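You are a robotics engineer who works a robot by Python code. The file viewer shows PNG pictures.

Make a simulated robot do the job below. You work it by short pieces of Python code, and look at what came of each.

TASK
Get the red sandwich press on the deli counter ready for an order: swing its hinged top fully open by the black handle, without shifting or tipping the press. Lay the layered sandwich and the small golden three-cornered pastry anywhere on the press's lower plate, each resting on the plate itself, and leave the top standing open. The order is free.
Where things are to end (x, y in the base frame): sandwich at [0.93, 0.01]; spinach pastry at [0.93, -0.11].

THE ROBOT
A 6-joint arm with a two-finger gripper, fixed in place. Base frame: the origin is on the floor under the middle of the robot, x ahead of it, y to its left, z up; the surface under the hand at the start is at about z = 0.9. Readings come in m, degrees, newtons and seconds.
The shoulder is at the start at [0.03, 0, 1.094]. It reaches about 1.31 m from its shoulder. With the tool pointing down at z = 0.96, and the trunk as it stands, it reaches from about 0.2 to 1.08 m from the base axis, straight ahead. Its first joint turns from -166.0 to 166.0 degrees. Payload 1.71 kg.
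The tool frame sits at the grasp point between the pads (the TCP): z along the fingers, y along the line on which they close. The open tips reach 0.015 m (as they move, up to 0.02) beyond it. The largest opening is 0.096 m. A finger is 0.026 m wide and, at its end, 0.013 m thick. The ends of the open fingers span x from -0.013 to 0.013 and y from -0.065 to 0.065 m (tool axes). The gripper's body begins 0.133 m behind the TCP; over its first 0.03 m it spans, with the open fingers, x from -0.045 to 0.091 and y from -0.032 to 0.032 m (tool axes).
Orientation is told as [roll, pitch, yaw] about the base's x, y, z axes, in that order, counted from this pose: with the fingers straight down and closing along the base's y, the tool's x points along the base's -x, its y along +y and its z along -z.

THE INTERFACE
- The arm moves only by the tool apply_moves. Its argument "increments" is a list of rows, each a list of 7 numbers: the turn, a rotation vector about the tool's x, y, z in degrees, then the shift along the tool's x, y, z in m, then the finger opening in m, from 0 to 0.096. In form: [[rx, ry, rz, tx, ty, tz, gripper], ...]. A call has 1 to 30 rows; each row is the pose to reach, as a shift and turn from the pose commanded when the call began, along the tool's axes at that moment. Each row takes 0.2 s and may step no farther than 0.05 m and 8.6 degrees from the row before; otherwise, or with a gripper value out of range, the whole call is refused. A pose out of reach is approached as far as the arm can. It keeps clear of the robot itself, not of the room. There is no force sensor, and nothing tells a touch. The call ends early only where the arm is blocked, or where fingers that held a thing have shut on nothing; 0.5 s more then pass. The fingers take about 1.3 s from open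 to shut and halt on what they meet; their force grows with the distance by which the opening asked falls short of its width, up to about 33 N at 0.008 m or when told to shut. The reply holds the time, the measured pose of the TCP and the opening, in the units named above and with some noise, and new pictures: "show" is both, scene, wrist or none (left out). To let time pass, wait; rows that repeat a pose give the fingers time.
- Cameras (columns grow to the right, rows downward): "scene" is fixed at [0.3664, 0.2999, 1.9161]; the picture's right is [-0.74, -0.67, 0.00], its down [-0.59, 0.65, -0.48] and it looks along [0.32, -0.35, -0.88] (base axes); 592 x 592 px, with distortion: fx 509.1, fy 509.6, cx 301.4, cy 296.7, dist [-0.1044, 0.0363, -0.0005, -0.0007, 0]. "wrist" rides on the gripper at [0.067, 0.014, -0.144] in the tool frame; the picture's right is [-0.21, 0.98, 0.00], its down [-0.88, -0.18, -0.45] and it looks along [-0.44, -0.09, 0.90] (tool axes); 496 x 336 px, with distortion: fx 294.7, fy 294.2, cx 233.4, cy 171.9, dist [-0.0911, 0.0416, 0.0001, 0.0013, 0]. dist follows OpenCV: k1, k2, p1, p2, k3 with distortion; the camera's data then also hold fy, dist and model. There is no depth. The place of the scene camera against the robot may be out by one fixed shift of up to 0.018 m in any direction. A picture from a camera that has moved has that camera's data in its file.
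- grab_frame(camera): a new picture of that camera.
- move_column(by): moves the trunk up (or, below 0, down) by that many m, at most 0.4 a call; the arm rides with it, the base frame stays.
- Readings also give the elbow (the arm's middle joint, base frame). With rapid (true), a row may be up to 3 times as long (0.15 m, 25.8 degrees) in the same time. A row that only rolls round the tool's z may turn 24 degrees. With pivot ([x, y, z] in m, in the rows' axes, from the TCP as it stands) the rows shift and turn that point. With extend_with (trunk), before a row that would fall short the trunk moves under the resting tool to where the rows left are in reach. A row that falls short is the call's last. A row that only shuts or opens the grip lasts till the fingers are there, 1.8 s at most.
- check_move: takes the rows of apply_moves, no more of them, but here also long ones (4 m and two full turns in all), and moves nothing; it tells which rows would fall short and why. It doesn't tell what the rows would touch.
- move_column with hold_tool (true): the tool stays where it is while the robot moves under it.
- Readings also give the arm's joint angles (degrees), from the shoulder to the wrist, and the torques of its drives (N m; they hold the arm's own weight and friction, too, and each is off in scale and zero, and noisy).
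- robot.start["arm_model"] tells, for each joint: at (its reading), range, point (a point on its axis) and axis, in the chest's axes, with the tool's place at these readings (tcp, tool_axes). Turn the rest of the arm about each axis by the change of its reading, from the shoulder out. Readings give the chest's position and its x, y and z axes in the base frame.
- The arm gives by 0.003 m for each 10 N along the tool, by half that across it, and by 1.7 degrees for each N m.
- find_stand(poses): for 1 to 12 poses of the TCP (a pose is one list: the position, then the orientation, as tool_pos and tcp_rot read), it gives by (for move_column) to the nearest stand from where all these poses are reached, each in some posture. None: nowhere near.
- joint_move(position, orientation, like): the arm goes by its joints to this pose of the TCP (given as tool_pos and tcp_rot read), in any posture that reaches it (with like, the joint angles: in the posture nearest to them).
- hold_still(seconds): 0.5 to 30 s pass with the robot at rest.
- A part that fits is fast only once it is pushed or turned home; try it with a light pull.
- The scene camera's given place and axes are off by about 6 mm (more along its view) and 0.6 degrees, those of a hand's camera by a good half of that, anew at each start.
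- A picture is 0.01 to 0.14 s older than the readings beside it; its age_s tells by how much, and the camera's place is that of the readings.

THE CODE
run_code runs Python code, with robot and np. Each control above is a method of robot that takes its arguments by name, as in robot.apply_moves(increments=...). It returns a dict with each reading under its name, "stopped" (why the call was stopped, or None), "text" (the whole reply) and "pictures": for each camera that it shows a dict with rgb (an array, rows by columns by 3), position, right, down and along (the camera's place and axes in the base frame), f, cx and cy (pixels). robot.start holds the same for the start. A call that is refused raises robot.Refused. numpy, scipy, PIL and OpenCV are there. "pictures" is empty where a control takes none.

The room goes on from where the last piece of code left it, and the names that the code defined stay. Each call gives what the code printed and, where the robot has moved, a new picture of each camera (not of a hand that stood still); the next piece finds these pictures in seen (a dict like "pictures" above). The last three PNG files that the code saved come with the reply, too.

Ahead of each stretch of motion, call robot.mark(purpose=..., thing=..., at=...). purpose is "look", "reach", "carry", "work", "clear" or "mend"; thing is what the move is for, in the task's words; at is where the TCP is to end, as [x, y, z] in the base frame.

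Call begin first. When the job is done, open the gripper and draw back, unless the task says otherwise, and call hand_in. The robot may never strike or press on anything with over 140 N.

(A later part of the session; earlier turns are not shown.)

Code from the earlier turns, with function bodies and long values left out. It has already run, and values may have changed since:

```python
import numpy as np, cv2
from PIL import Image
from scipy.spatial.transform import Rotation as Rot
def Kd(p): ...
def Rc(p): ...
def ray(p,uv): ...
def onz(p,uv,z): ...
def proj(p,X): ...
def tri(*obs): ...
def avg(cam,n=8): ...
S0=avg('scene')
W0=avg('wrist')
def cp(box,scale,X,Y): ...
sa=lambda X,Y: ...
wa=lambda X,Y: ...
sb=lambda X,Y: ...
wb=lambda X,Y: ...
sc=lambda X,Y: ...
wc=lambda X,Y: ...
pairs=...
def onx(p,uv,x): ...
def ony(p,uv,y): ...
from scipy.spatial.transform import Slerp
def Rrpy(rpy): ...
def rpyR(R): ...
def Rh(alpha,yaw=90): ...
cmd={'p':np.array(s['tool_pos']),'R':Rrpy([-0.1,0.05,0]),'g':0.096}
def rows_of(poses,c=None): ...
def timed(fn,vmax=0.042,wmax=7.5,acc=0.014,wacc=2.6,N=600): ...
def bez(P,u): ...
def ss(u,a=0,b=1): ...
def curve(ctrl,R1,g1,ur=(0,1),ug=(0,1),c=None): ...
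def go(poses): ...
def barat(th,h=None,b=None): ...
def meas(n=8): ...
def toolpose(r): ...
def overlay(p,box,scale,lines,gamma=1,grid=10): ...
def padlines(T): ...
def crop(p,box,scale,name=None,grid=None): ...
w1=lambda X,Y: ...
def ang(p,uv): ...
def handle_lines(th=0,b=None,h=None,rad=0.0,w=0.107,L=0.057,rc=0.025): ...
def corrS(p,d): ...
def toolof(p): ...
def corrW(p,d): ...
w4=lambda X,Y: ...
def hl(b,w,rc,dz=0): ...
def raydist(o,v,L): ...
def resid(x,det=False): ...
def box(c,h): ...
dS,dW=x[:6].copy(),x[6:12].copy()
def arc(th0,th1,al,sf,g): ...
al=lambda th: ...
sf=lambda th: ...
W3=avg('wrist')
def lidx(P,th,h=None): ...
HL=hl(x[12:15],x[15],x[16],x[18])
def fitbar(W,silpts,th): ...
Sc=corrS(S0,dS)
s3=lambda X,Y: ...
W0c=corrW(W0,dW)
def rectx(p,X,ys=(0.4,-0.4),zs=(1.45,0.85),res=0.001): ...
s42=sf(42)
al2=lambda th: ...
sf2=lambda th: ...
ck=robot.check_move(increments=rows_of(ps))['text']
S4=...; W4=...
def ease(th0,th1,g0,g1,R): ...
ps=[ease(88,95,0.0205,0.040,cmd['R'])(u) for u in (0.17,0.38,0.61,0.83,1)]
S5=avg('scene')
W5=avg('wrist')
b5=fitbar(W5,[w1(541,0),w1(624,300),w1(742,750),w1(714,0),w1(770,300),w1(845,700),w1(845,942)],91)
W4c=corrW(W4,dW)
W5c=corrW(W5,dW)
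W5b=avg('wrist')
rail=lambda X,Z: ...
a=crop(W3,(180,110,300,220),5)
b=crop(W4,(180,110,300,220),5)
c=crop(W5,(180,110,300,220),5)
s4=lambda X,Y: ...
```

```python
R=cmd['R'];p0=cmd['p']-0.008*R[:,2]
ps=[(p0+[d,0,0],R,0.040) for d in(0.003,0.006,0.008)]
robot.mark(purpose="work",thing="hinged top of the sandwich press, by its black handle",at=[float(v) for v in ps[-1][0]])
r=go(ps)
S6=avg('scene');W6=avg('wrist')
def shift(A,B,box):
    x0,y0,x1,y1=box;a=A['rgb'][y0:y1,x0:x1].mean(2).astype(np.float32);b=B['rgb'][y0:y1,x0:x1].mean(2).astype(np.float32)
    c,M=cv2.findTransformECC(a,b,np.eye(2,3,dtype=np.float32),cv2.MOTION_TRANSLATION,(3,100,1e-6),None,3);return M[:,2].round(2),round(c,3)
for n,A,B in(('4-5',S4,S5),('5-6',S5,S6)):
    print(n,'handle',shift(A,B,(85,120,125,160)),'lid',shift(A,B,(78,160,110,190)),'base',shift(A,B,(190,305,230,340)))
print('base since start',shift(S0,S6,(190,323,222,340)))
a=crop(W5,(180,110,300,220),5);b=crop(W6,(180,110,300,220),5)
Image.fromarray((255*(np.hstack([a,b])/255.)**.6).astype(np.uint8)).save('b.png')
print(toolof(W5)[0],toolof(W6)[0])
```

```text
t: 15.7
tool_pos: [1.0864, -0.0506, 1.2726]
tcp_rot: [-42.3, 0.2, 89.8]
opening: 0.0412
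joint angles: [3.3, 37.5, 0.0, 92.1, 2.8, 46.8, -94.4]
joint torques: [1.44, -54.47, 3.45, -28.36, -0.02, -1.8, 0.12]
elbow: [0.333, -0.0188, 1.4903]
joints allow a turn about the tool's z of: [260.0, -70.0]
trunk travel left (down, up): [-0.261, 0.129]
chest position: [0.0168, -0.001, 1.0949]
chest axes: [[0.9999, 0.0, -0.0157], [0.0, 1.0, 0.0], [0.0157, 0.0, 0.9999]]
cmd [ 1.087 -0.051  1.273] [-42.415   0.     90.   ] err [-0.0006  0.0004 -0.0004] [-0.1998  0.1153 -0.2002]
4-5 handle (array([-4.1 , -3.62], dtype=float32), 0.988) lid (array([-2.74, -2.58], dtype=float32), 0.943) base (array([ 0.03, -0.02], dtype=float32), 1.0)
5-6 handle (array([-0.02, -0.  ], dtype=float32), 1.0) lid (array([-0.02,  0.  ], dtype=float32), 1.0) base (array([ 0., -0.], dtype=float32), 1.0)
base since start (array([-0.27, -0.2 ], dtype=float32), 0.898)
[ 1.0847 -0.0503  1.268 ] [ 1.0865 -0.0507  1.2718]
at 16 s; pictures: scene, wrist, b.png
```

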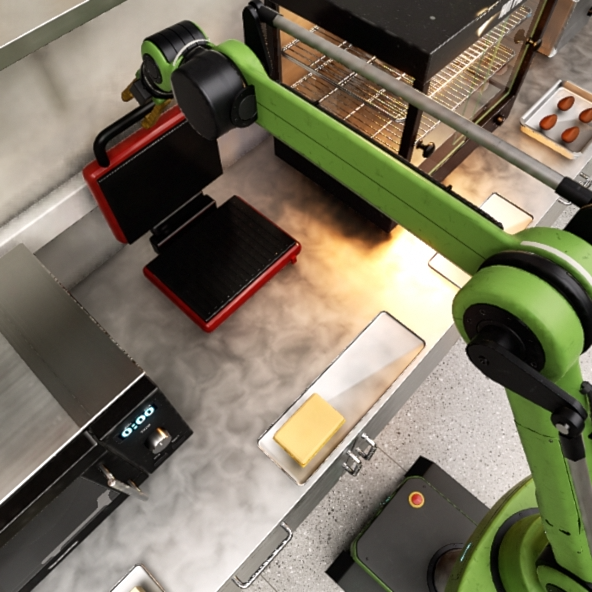

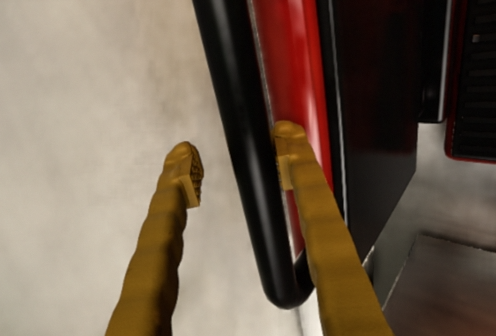

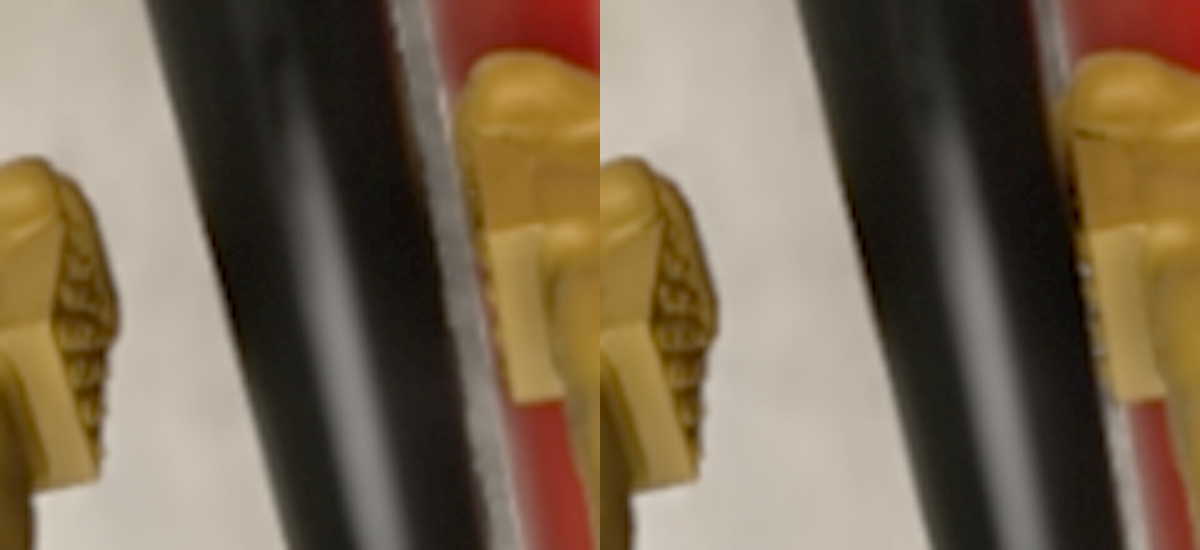

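```python
def path(wps,radii,R1,g1,ur=(0,1),ug=(0,1)):
    P=[cmd['p'].copy()]+[np.array(w,float) for w in wps];pts=[P[0]]
    for i in range(1,len(P)-1):
        a=P[i-1]-P[i];b=P[i+1]-P[i];ra,rb=radii[i-1]
        A=P[i]+a/np.linalg.norm(a)*ra;B=P[i]+b/np.linalg.norm(b)*rb
        pts+=[bez([A,P[i],B],u) for u in np.linspace(0,1,30)]
    pts=np.array(pts+[P[-1]]);L=np.r_[0,np.cumsum(np.linalg.norm(np.diff(pts,axis=0),axis=1))];L/=L[-1]
    sl=Slerp([0,1],Rot.from_matrix([cmd['R'],R1]));g0=cmd['g']
    return lambda u:(np.array([np.interp(u,L,pts[:,k]) for k in range(3)]),sl(ss(u,*ur)).as_matrix(),g0+(g1-g0)*ss(u,*ug))
R=cmd['R'];c=np.array([b5[0],-0.051,b5[2]+0.001])
sand=np.array([0.524,0.098,0.93])
fn=path([c+0.008*R[:,2],c-0.055*R[:,2],[0.85,-0.02,1.28],[sand[0],sand[1],1.10],[sand[0],sand[1],1.0]],[(0.004,0.01),(0.02,0.04),(0.1,0.1),(0.15,0.09)],Rh(90),0.096,ur=(0.12,0.92),ug=(0.25,0.75))
ps=timed(fn,vmax=0.046,acc=0.012)
for p,Rr,g in ps[:7]: print(p,Rr.T@(c-p))
ck=robot.check_move(increments=rows_of(ps))['text'];print(len(ps),ck)
if ck.startswith('every'):
    robot.mark(purpose="reach",thing="layered sandwich",at=[float(v) for v in sand])
    r=go(ps)
    S7=avg('scene');W7=avg('wrist')
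    print('lid',shift(S6,S7,(78,160,110,190)),'base',shift(S6,S7,(190,305,230,340)))
    Image.fromarray(overlay(corrW(W7,dW),(0,0,496,336),3,[],1,20)).save('a.png')
```

```text
[ 1.0799 -0.051   1.2715] [ 0.      0.0052 -0.011 ]
[ 1.0649 -0.051   1.2801] [0.     0.     0.0054]
[ 1.045  -0.051   1.3019] [ 0.    -0.     0.035]
[ 1.0071 -0.0467  1.3111] [ 0.0043 -0.0218  0.0673]
[ 0.964  -0.0395  1.303 ] [ 0.0115 -0.0606  0.0894]
[ 0.9211 -0.0319  1.2939] [ 0.0191 -0.103   0.107 ]
[ 0.8792 -0.0229  1.2822] [ 0.0281 -0.1496  0.1163]
20 every row is in reach
t: 20.3
tool_pos: [0.5235, 0.0992, 0.9998]
tcp_rot: [-0.2, -0.1, 90.0]
opening: 0.0958
joint angles: [-11.7, 7.1, 0.0, 135.5, -0.1, 89.0, -78.3]
joint torques: [1.34, -25.14, 3.53, -18.82, 0.0, 0.23, 0.09]
elbow: [0.0907, 0.0118, 1.5915]
joints allow a turn about the tool's z of: [250.0, -90.0]
trunk travel left (down, up): [-0.261, 0.129]
chest position: [0.0167, -0.001, 1.0949]
chest axes: [[0.9999, 0.0, -0.0157], [0.0, 1.0, -0.0001], [0.0157, 0.0001, 0.9999]]
cmd [0.524 0.098 1.   ] [ 0.  0. 90.] err [-0.0005  0.0012 -0.0002] [ 0.1    -0.2    -0.0002]
lid (array([-0.11, -0.05], dtype=float32), 0.985) base (array([-0.1 ,  0.01], dtype=float32), 0.995)
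at 20 s; pictures: scene, wrist, a.png
```

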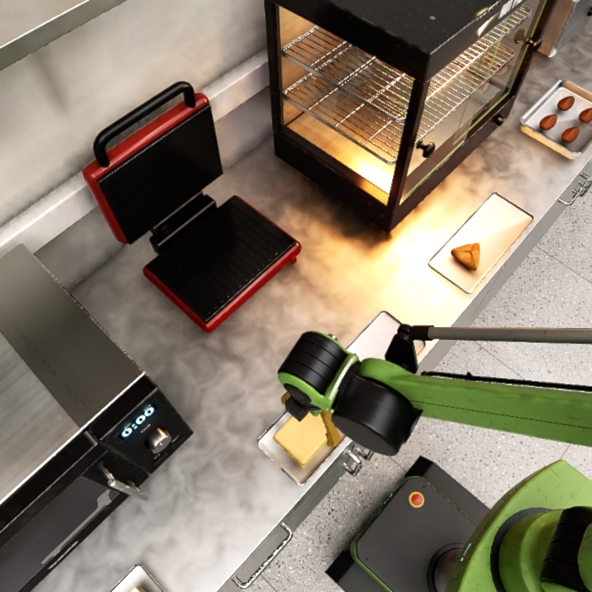

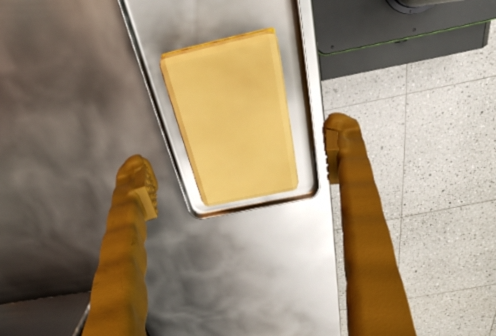

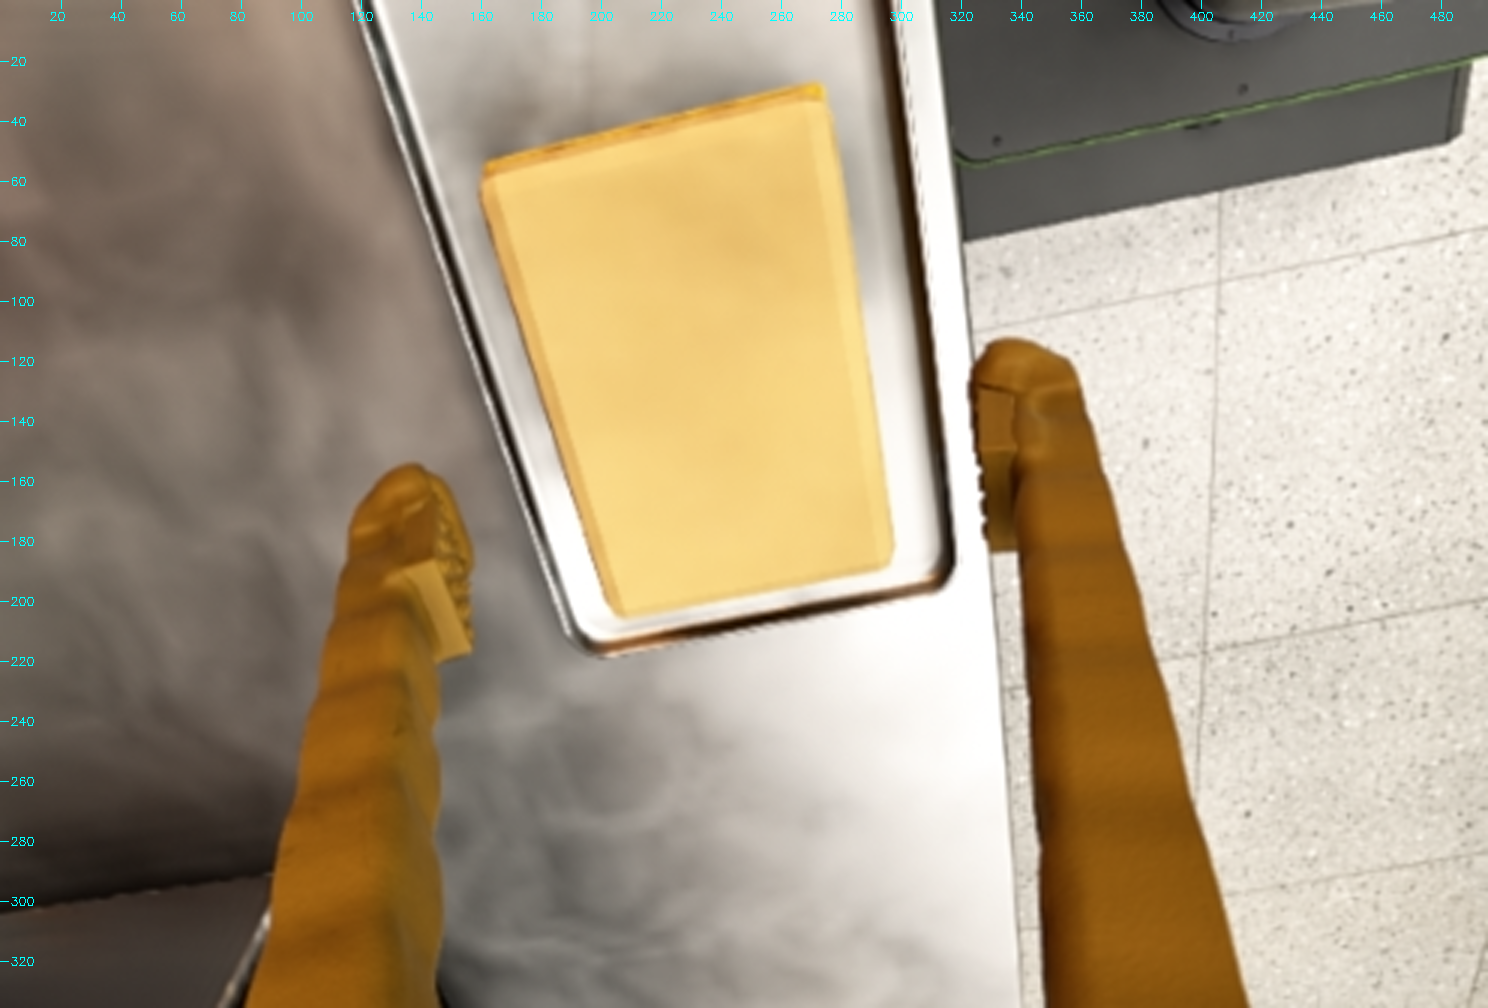

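```python
W7c=corrW(W7,dW)
ob={'sand far right':w1(497,180),'sand near right':w1(805,104),'sand near left':w1(880,568),'sand far left':w1(625,616),'tray1 far left':w1(583,648),'tray1 near left':w1(950,582)}
for k,uv in ob.items():
    print(k,tri((Sc,pairs[k][0]),(W0c,pairs[k][1]),(W7c,uv)),tri((W0c,pairs[k][1]),(W7c,uv))[0])
for z in(0.925,0.93,0.935):
    print(z,[onz(W7c,w1(*u),z)[:2] for u in[(480,200),(607,598),(829,112),(895,545)]])
print([onz(W7c,w1(*u),0.91)[:2] for u in[(347,0),(563,630),(905,0),(955,560),(380,0),(880,0)]])
print('bottom',tri((W0c,wa(659,208)),(W7c,w1(820,84))),tri((W0c,wa(659,208)),(Sc,sa(502,630))),ony(W0c,wa(659,208),0.038),ony(W0c,wa(686,212),0.040))
print(toolof(W7)[0])
a=crop(W7,(150,15,290,75),10,None,10);b=crop(W0,(345,30,435,100),10,None,10)
Image.fromarray(a).save('a.png');Image.fromarray(b).save('b.png')
```

```text
sand far right (array([0.5599, 0.0403, 0.9369]), [0.001954218780806362, 0.0007628256792904668, 0.001192014227032091]) [0.559  0.0405 0.9365]
sand near right (array([0.4869, 0.0395, 0.9341]), [0.0009968050560810468, 0.0018149544858796656, 0.0018455221304342394]) [0.487  0.0411 0.9287]
sand near left (array([0.4872, 0.1571, 0.936 ]), [0.001044830445717927, 0.0009300657591072067, 0.0016461896379748773]) [0.4878 0.1593 0.9325]
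sand far left (array([0.5604, 0.1566, 0.9382]), [0.0012582330568407726, 0.0008457989490128231, 0.001377154117264931]) [0.5496 0.1334 0.9771]
tray1 far left (array([0.5814, 0.1812, 0.912 ]), [0.00020741303783515167, 0.0010922261836529728, 0.0010851264935760425]) [0.5697 0.1572 0.9507]
tray1 near left (array([0.4659, 0.1825, 0.9108]), [0.0005108625380695396, 0.0015968121878507646, 0.0011715945733833527]) [0.4663 0.1782 0.9174]
0.925 [array([0.5669, 0.0444]), array([0.5661, 0.1584]), array([0.4827, 0.0433]), array([0.482 , 0.1587])]
0.93 [array([0.5656, 0.0441]), array([0.5648, 0.1555]), array([0.4833, 0.043 ]), array([0.4826, 0.1558])]
0.935 [array([0.5642, 0.0438]), array([0.5635, 0.1526]), array([0.4839, 0.0428]), array([0.4833, 0.1529])]
[array([ 0.5876, -0.0057]), array([0.5869, 0.1757]), array([0.4595, 0.0235]), array([0.4628, 0.1766]), array([ 0.5799, -0.0038]), array([0.4653, 0.0223])]
bottom (array([0.4834, 0.0367, 0.9154]), [0.0009613839287441734, 0.0009613839287442256]) (array([0.4843, 0.0361, 0.9152]), [0.00014239934554135711, 0.00014239934554129808]) [0.4849 0.038  0.9101] [0.4852 0.04   0.9339]
[0.5233 0.0986 1.0011]
at 20 s; pictures: a.png, b.png
```

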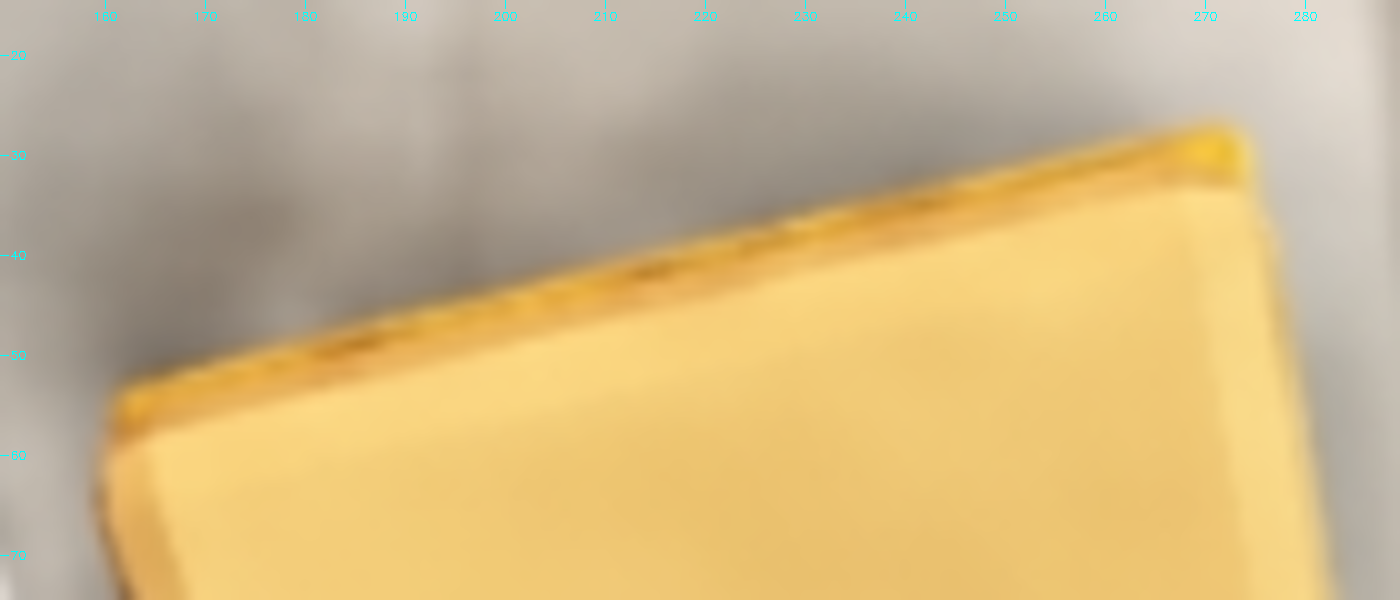

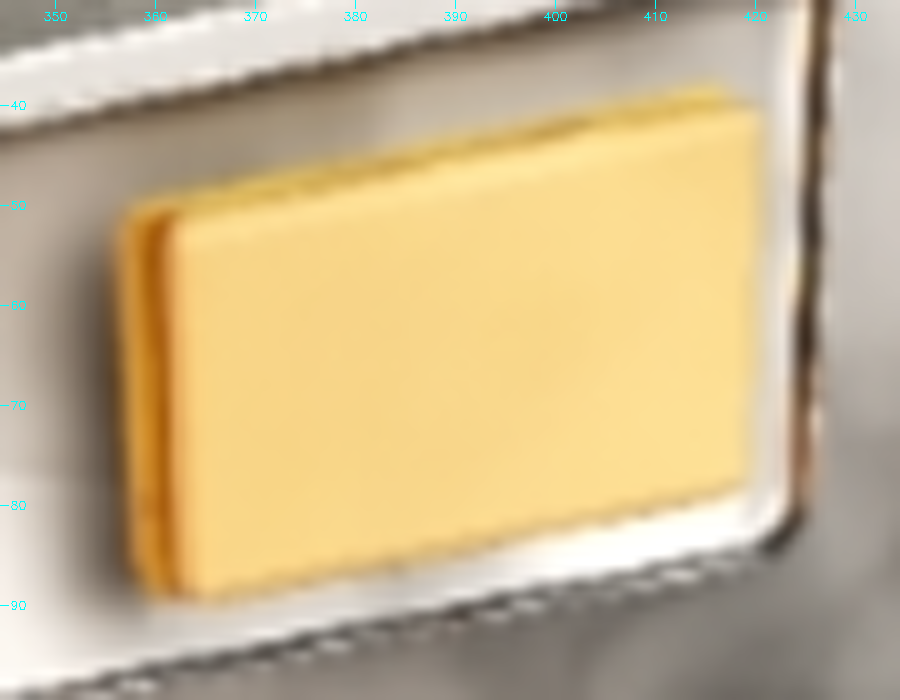

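```python
gs=np.array([0.5243,0.098,0.928])
ps=timed(curve([gs],Rh(90),0.092),vmax=0.03,acc=0.012)
robot.mark(purpose="reach",thing="layered sandwich",at=[float(v) for v in gs])
r=go(ps+[(gs,Rh(90),0.073)])
W8=avg('wrist');S8=avg('scene')
Image.fromarray(overlay(corrW(W8,dW),(0,0,496,336),3,box([.524,.098,.92],[.04,.06,.016]),1,20)).save('a.png')
```

```text
t: 22.7
tool_pos: [0.525, 0.0974, 0.9289]
tcp_rot: [-0.1, -0.2, 89.9]
opening: 0.0731
joint angles: [-11.5, 15.6, 0.0, 147.0, 0.0, 89.0, -78.4]
joint torques: [1.11, -28.73, 3.6, -14.82, -0.02, 0.15, 0.09]
elbow: [0.1632, 0.0264, 1.5749]
joints allow a turn about the tool's z of: [250.0, -90.0]
trunk travel left (down, up): [-0.261, 0.129]
chest position: [0.0167, -0.001, 1.0949]
chest axes: [[0.9999, 0.0, -0.0156], [0.0, 1.0, 0.0], [0.0156, 0.0, 0.9999]]
cmd [0.5243 0.098  0.928 ] [ 0.  0. 90.] err [ 0.0007 -0.0006  0.0009] [ 0.1999 -0.1002 -0.1002]
at 23 s; pictures: scene, wrist, a.png
```

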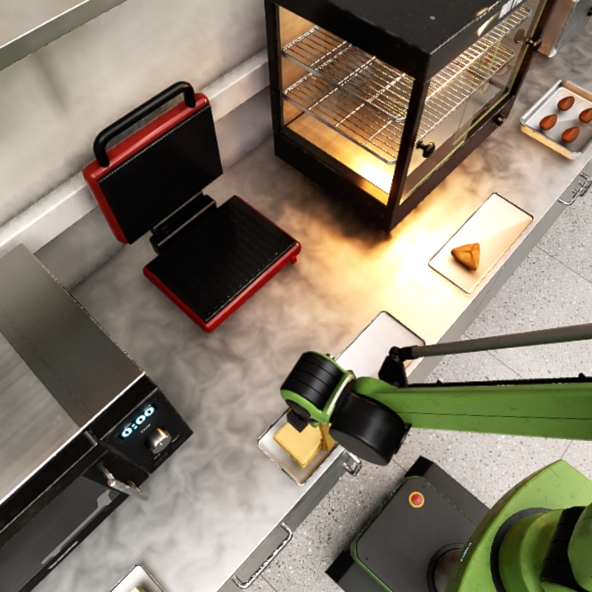

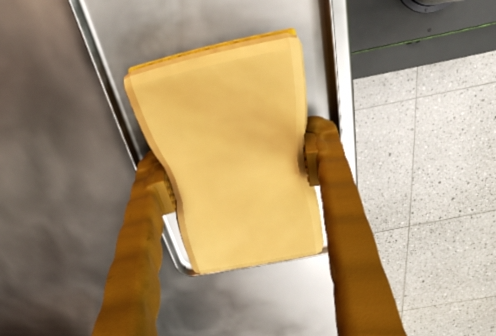

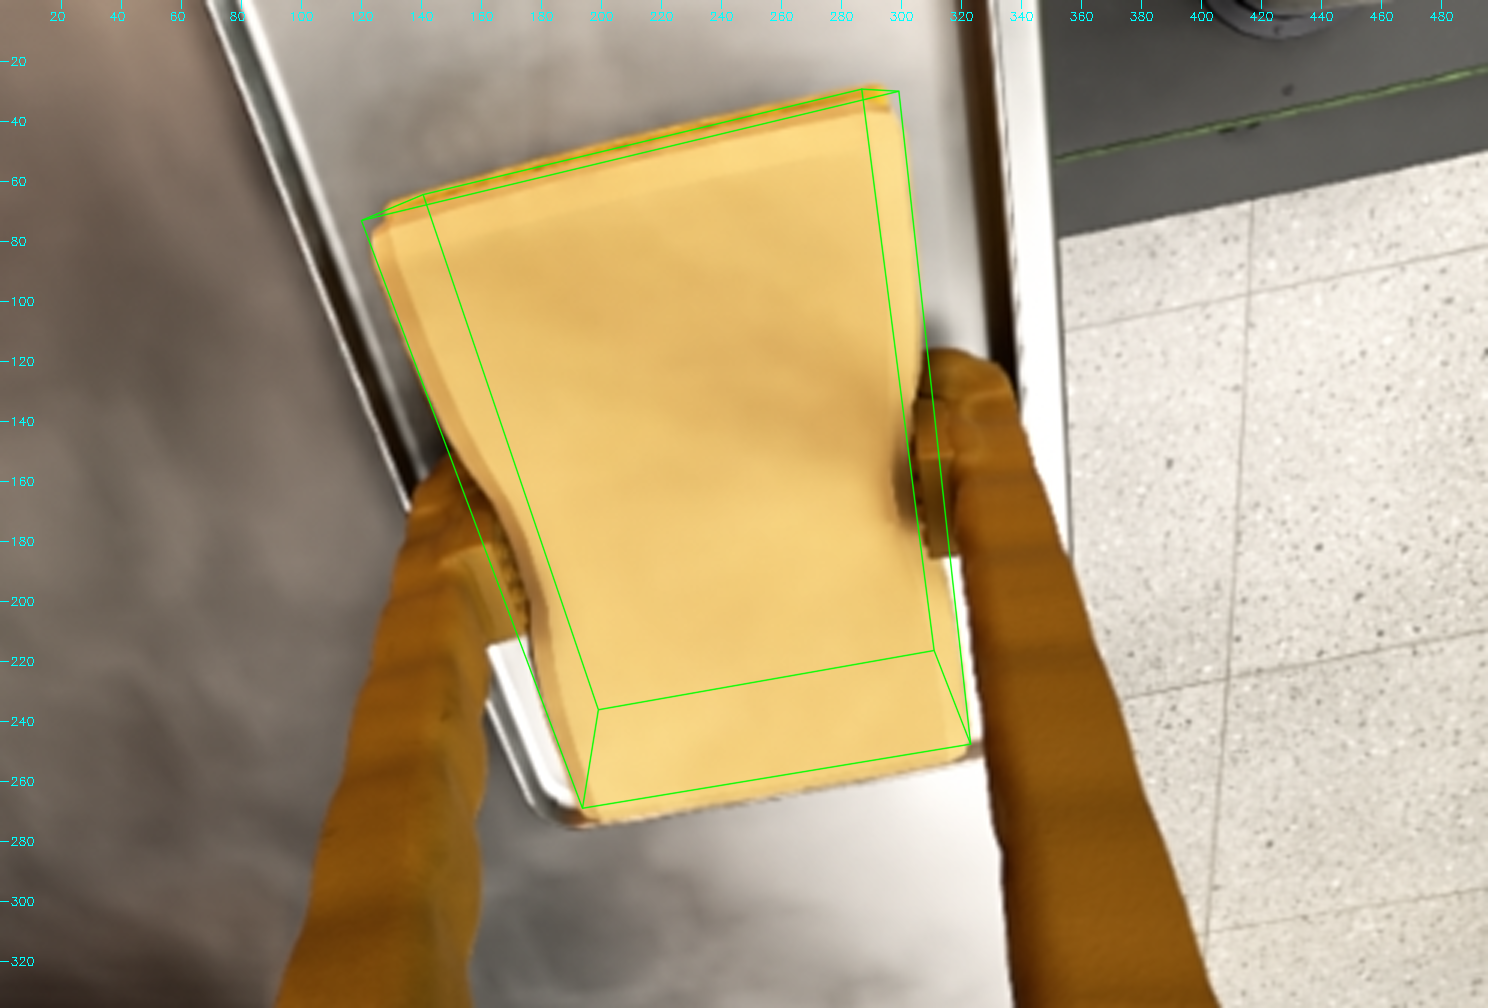

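```python
robot.mark(purpose="carry",thing="layered sandwich",at=[0.93,0.01,0.987])
R=Rh(90)
r=go([(gs,R,0.067)]+[(gs+[0,0,d],R,0.067) for d in(0.004,0.014,0.028,0.036)])
W9=avg('wrist');S9=avg('scene')
Image.fromarray(np.hstack([crop(W8,(90,0,380,336),3,None,20),crop(W9,(90,0,380,336),3,None,20)])).save('a.png')
Image.fromarray(np.hstack([crop(S8,(245,380,365,500),6,None,20),crop(S9,(245,380,365,500),6,None,20)])).save('b.png')
```

```text
t: 24.5
tool_pos: [0.5239, 0.098, 0.9638]
tcp_rot: [0.0, -0.2, 89.9]
opening: 0.0656
joint angles: [-11.5, 11.2, 0.0, 141.3, 0.0, 89.1, -78.4]
joint torques: [1.15, -26.44, 3.31, -16.85, 0.03, 0.1, 0.12]
elbow: [0.1236, 0.0188, 1.585]
joints allow a turn about the tool's z of: [250.0, -90.0]
trunk travel left (down, up): [-0.261, 0.129]
chest position: [0.0167, -0.001, 1.0949]
chest axes: [[0.9999, 0.0, -0.0156], [0.0, 1.0, 0.0], [0.0156, 0.0, 0.9999]]
cmd [0.5243 0.098  0.964 ] [ 0.  0. 90.] err [-0.0004  0.     -0.0002] [ 0.2    -0.0002 -0.1   ]
at 25 s; pictures: scene, wrist, a.png, b.png
```

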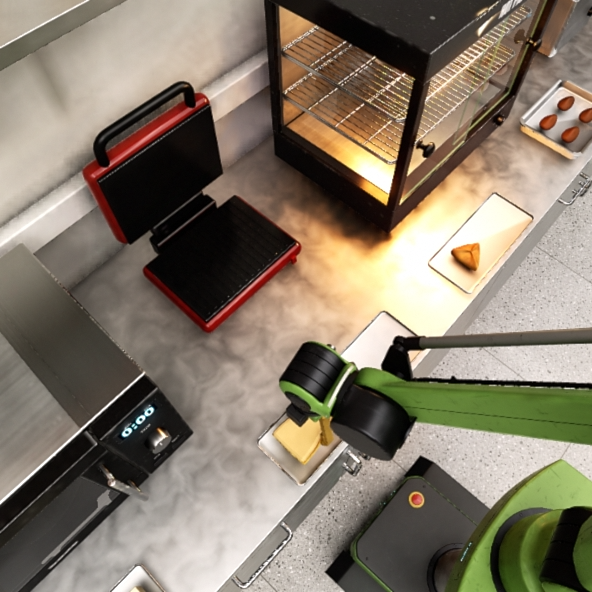

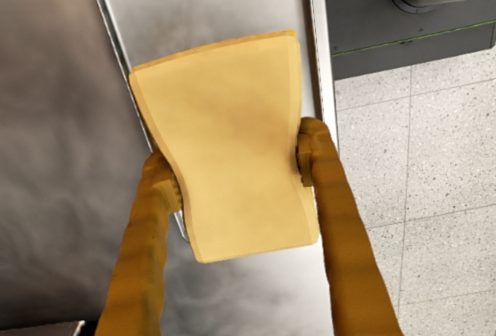

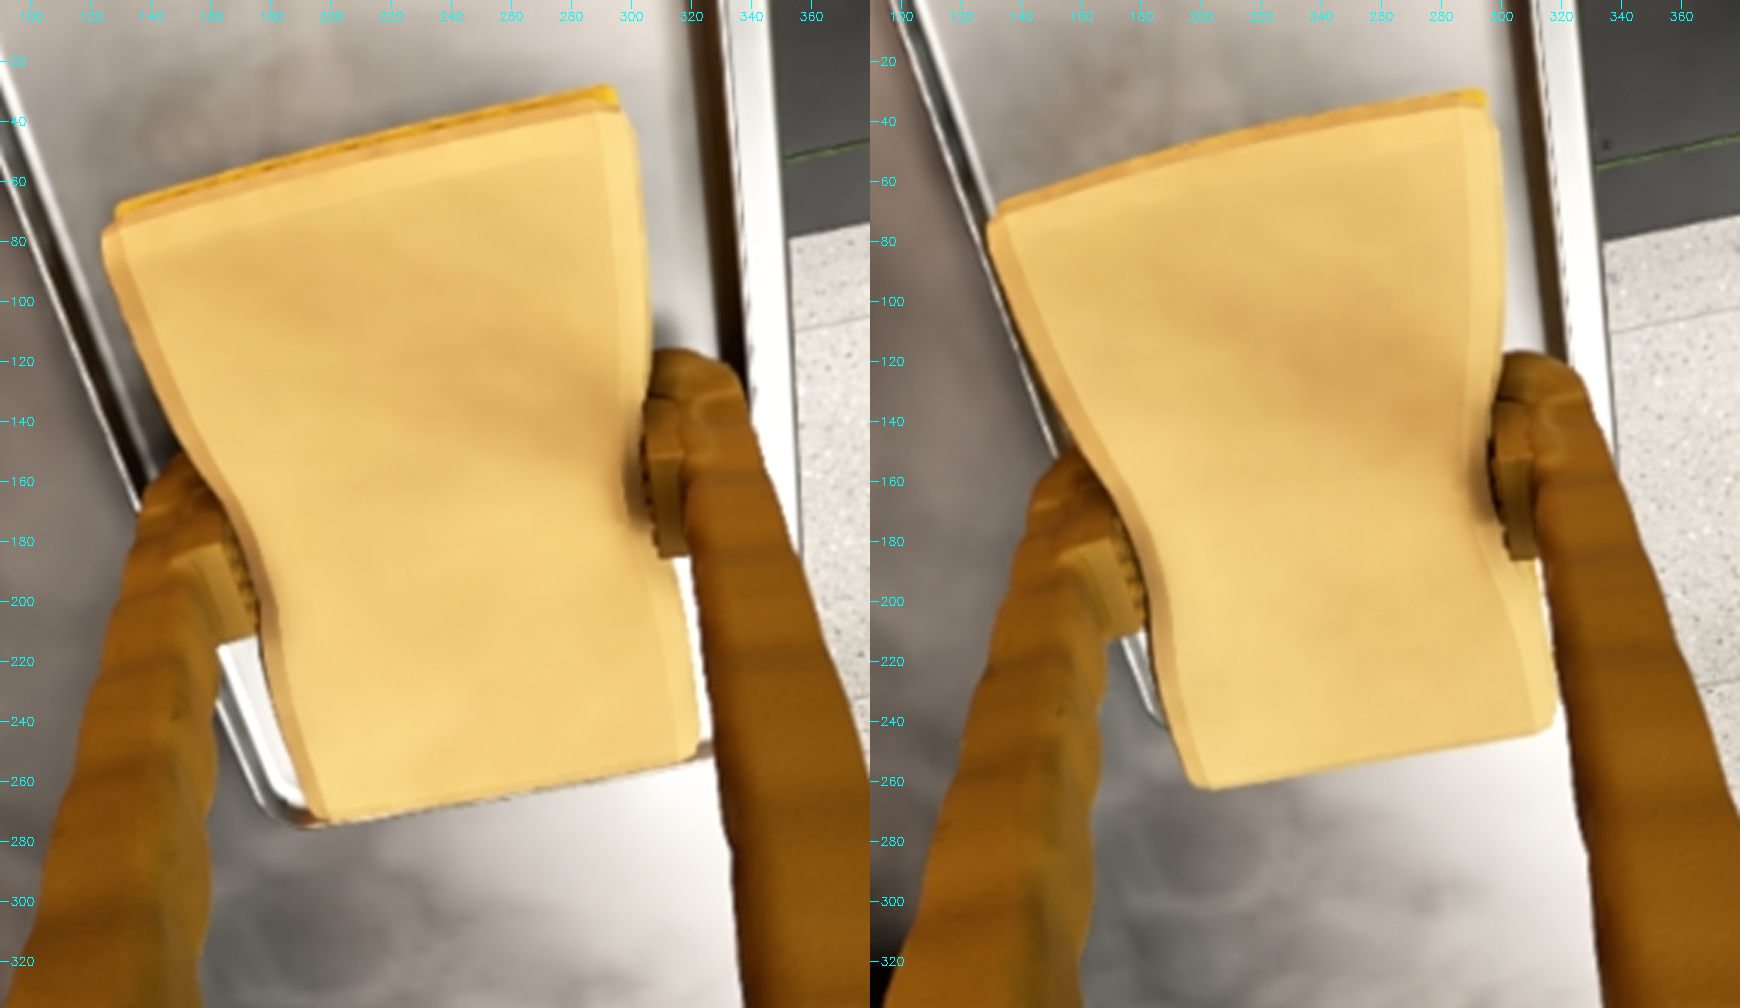

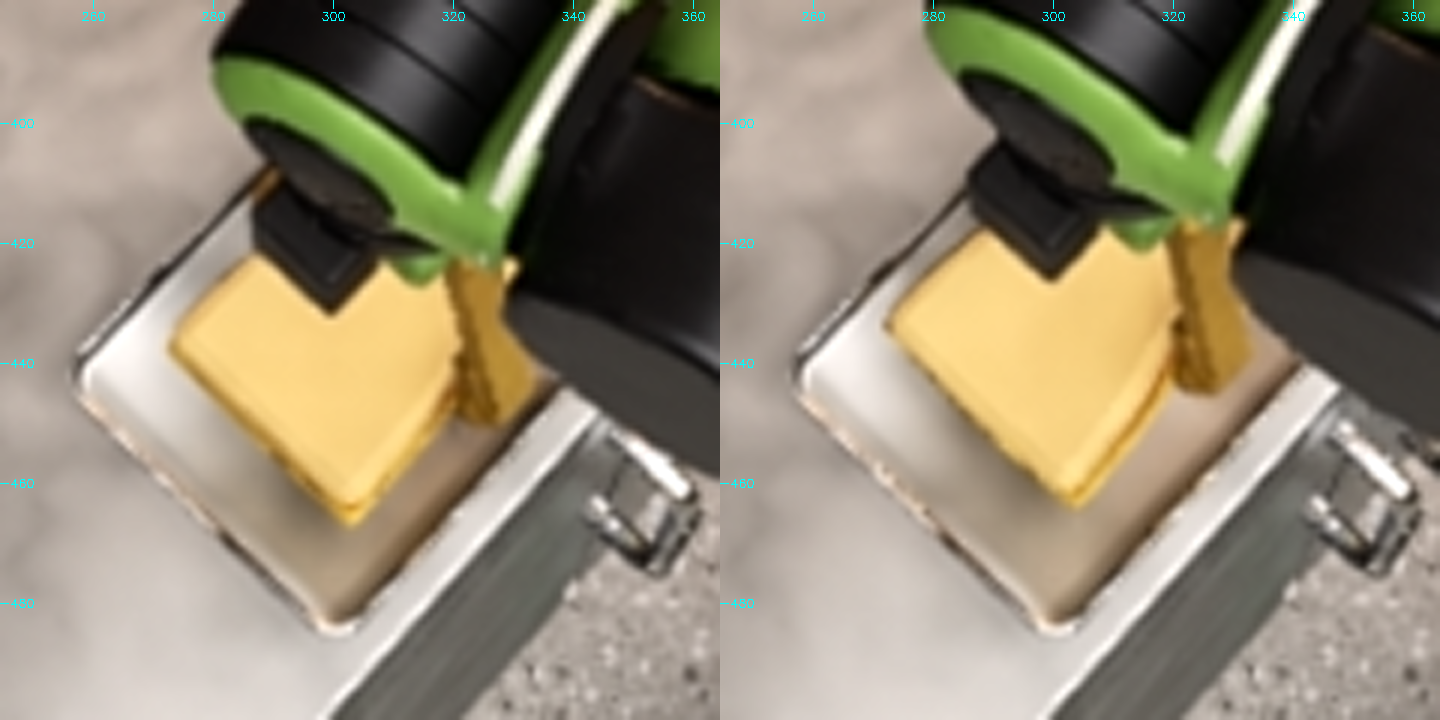

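```python
pl=np.array([0.929,0.009,0.989])
fn=path([[gs[0],gs[1],1.045],[pl[0],pl[1],1.045],pl],[(0.075,0.15),(0.10,0.045)],R,0.067)
ps=timed(fn,vmax=0.036,acc=0.008)
ck=robot.check_move(increments=rows_of(ps))['text'];print(len(ps),ck)
if ck.startswith('every'):
    robot.mark(purpose="carry",thing="layered sandwich",at=[float(v) for v in pl])
    r=go(ps)
    W10=avg('wrist');S10=avg('scene')
    Image.fromarray(np.hstack([crop(W9,(90,0,380,336),3,None,20),overlay(corrW(W10,dW),(90,0,380,336),3,box([.929,.01,.961+.017],[.04,.06,.017]),1,20)])).save('a.png')
    crop(S10,(120,170,320,350),5,'b.png',20)
    a=crop(S9,(440,230,495,285),14,None,10);b=crop(W0,(108,90,163,145),14,None,10)
    Image.fromarray(np.hstack([a,b])).save('c.png')
```

```text
18 every row is in reach
t: 28.8
tool_pos: [0.9294, 0.0099, 0.9884]
tcp_rot: [-0.1, -0.2, 89.9]
opening: 0.0656
joint angles: [-0.6, 45.9, 0.0, 113.8, 0.2, 89.1, -89.3]
joint torques: [1.44, -58.56, 3.17, -23.31, 0.06, 0.1, 0.03]
elbow: [0.3863, 0.0049, 1.4444]
joints allow a turn about the tool's z of: [260.0, -80.0]
trunk travel left (down, up): [-0.261, 0.129]
chest position: [0.017, -0.001, 1.095]
chest axes: [[0.9999, 0.0, -0.0159], [0.0, 1.0, 0.0], [0.0159, 0.0, 0.9999]]
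cmd [0.929 0.009 0.989] [ 0.  0. 90.] err [ 0.0004  0.0009 -0.0006] [ 0.1999 -0.1002 -0.1002]
at 29 s; pictures: scene, wrist, a.png, b.png, c.png
```

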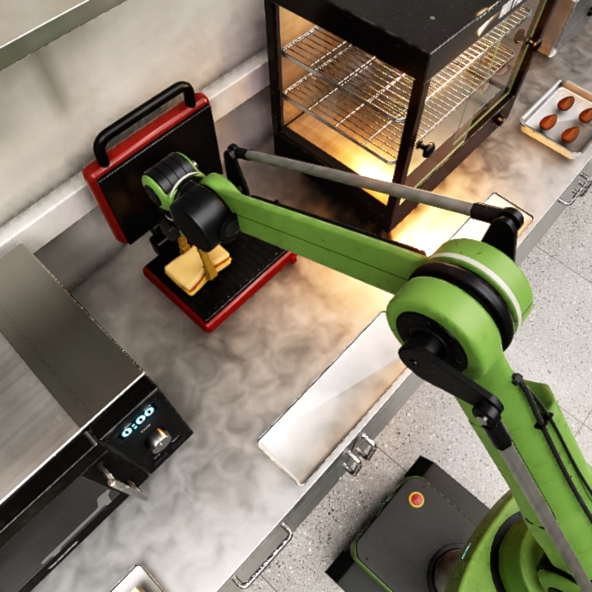

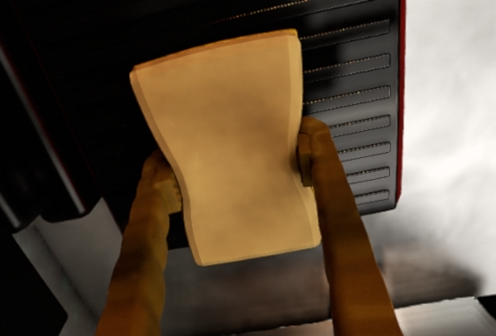

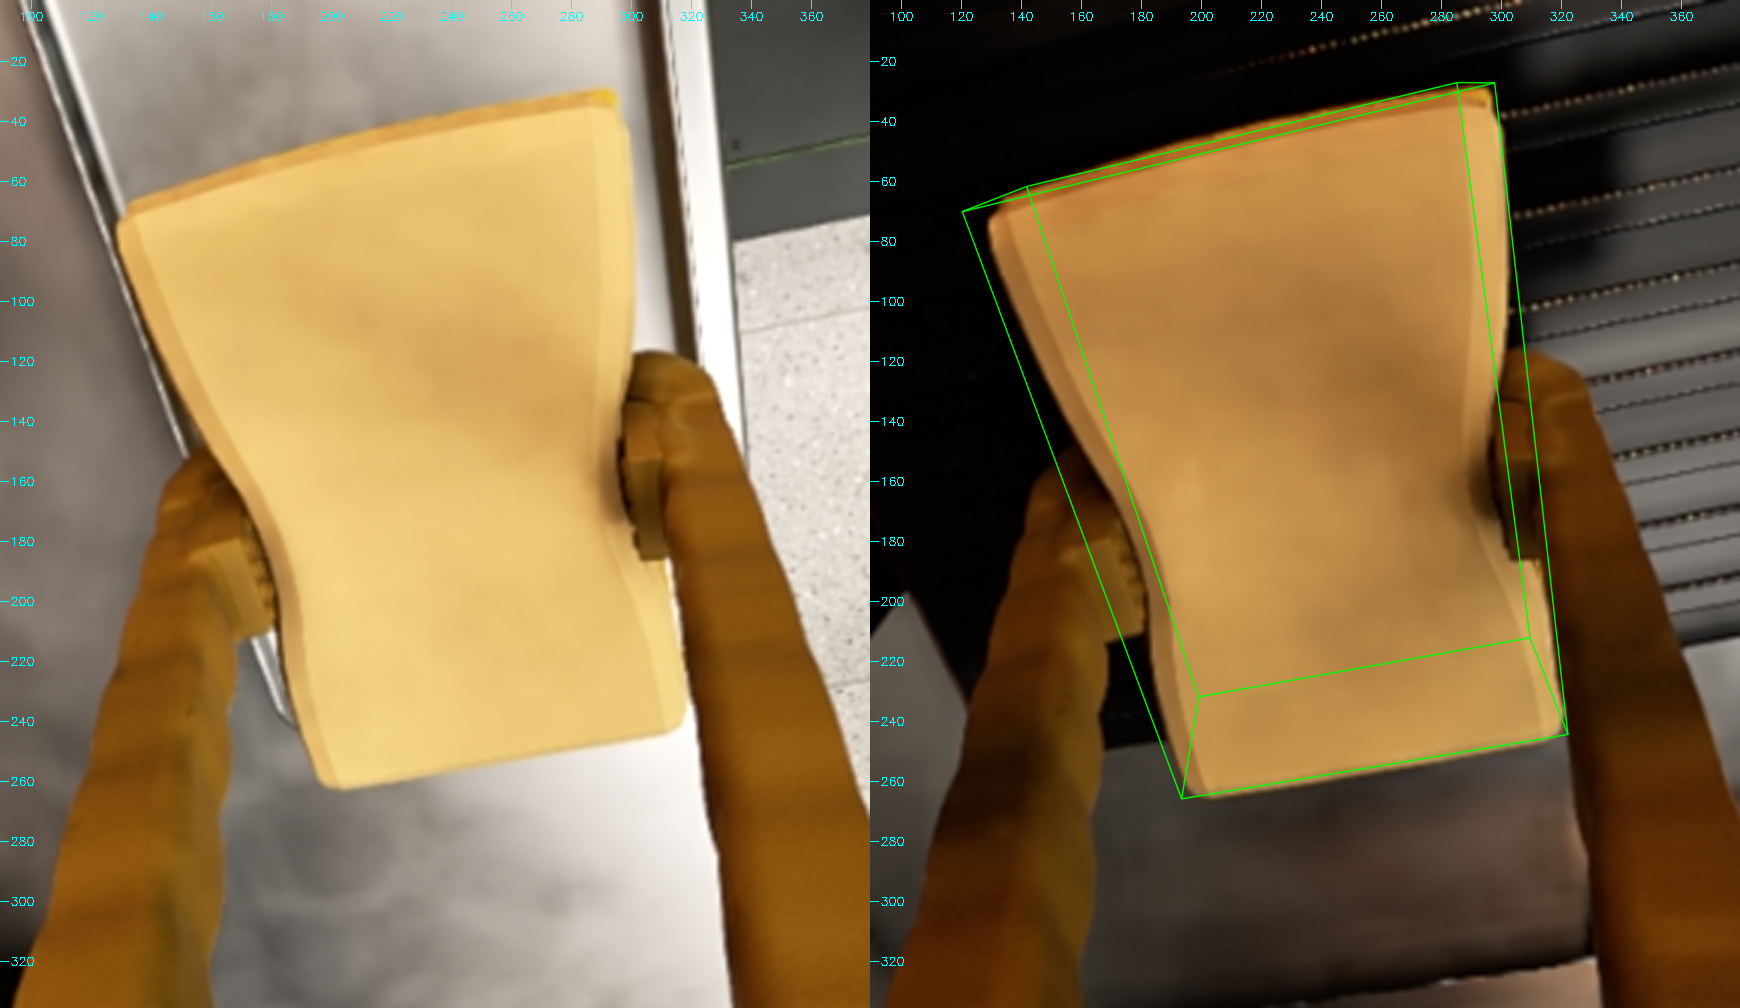

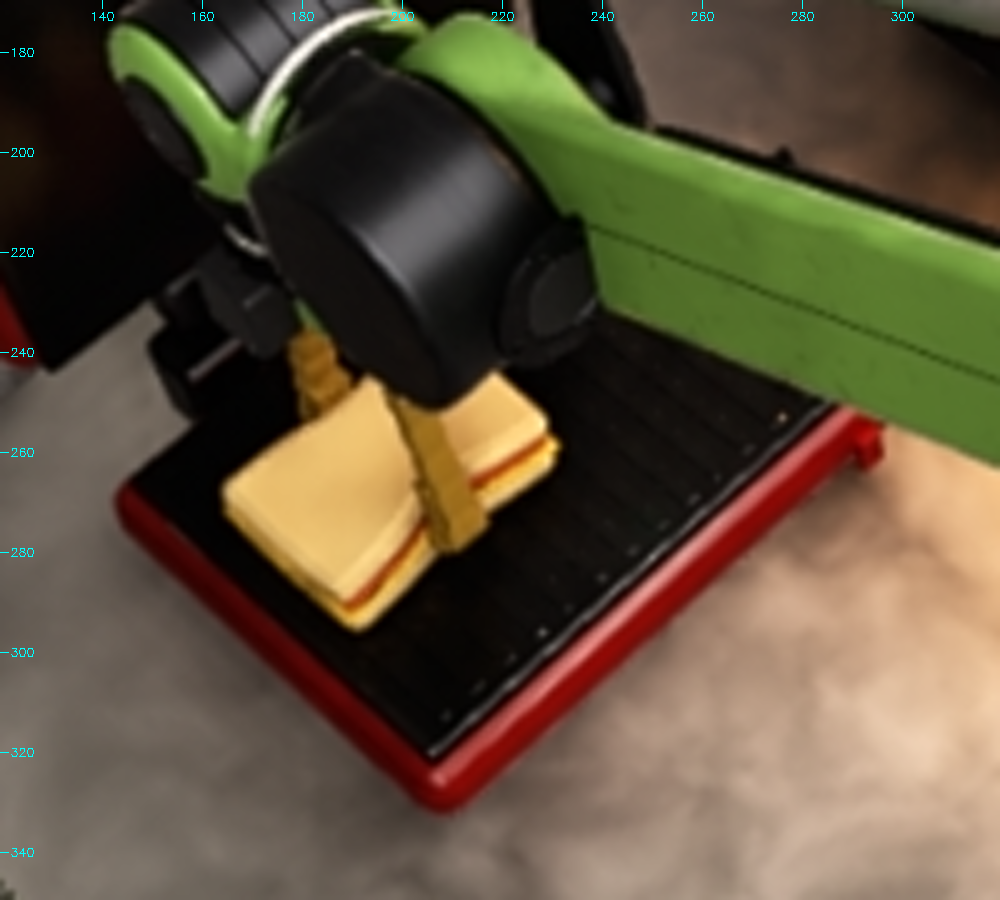

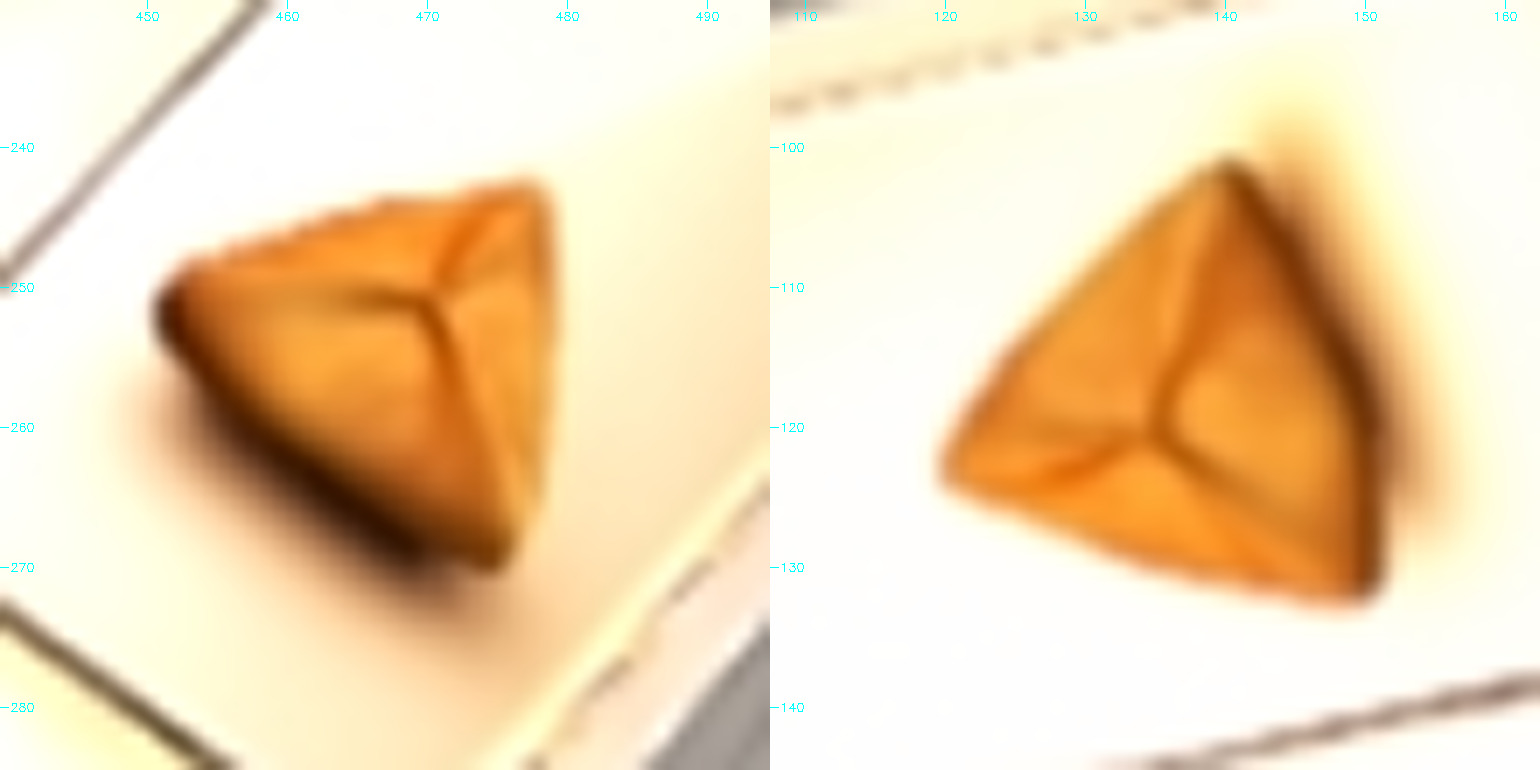

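```python
sp=lambda X,Y:cp((440,230),14,X,Y); wp=lambda X,Y:cp((108,90),14,X-770,Y)
for a,b in[((428,302),(1158,432)),((160,300),(1372,596)),((540,188),(942,472)),((497,568),(1230,163))]: print(tri((Sc,sp(*a)),(W0c,wp(*b))))
robot.mark(purpose="clear",thing="layered sandwich",at=[0.929,0.009,1.06])
r=go([(pl-[0,0,0.001],R,0.067),(pl-[0,0,0.001],R,0.096)][1:]+[(pl-[0,0,0.001],R,0.096)]*0) if False else go([(pl,R,0.096)])
past=np.array([0.523,-0.459,0.923])
fn=path([[pl[0],pl[1],1.08],[0.55,-0.14,1.10],[past[0],past[1],1.08],[past[0],past[1],0.99]],[(0.055,0.08),(0.2,0.16),(0.12,0.07)],Rh(90,0),0.096,ur=(0.1,0.85))
ps=timed(fn,vmax=0.046,acc=0.012)
ck=robot.check_move(increments=rows_of(ps))['text'];print(len(ps),ck)
if ck.startswith('every') and r['opening']>0.09:
    robot.mark(purpose="reach",thing="spinach pastry",at=[float(v) for v in past])
    r=go(ps)
    W11=avg('wrist');S11=avg('scene')
    crop(W11,(0,0,496,336),3,'a.png',20);crop(S11,(120,170,320,350),5,'b.png',20)
```

```text
(array([ 0.522 , -0.4512,  0.9386]), [0.00033547627863312034, 0.000335476278633165])
(array([ 0.5587, -0.4326,  0.9231]), [0.00027128351073128066, 0.00027128351073123604])
(array([ 0.5226, -0.4924,  0.9279]), [0.0002874649210800361, 0.00028746492108023706])
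(array([ 0.4886, -0.4354,  0.9116]), [0.00025670682825831403, 0.00025670682825847894])
t: 29.8
tool_pos: [0.9289, 0.0097, 0.988]
tcp_rot: [0.0, -0.2, 89.9]
opening: 0.0957
joint angles: [-0.6, 45.9, 0.0, 113.9, 0.2, 89.2, -89.4]
joint torques: [1.17, -58.0, 3.49, -22.91, -0.03, 0.14, 0.09]
elbow: [0.3863, 0.0049, 1.4444]
joints allow a turn about the tool's z of: [260.0, -80.0]
trunk travel left (down, up): [-0.261, 0.129]
chest position: [0.017, -0.001, 1.095]
chest axes: [[0.9999, 0.0, -0.0159], [0.0, 1.0, 0.0], [0.0159, 0.0, 0.9999]]
cmd [0.929 0.009 0.989] [ 0.  0. 90.] err [-0.0001  0.0007 -0.001 ] [ 0.2    -0.0002 -0.1   ]
23 every row is in reach
t: 34.8
tool_pos: [0.5227, -0.4585, 0.9899]
tcp_rot: [0.0, -0.1, -0.1]
opening: 0.0957
joint angles: [44.1, 24.6, 0.0, 130.4, 0.6, 89.3, -44.0]
joint torques: [1.63, -41.43, 3.61, -20.48, -0.1, 0.19, 0.11]
elbow: [0.1799, -0.1455, 1.5473]
joints allow a turn about the tool's z of: [210.0, -130.0]
trunk travel left (down, up): [-0.261, 0.129]
chest position: [0.0167, -0.0011, 1.0949]
chest axes: [[0.9999, 0.0, -0.0157], [0.0, 1.0, 0.0], [0.0157, 0.0, 0.9999]]
cmd [ 0.523 -0.459  0.99 ] [ 0.  0. -0.] err [-0.0003  0.0005 -0.0001] [-0.0001 -0.1    -0.1   ]
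at 35 s; pictures: scene, wrist, a.png, b.png
```

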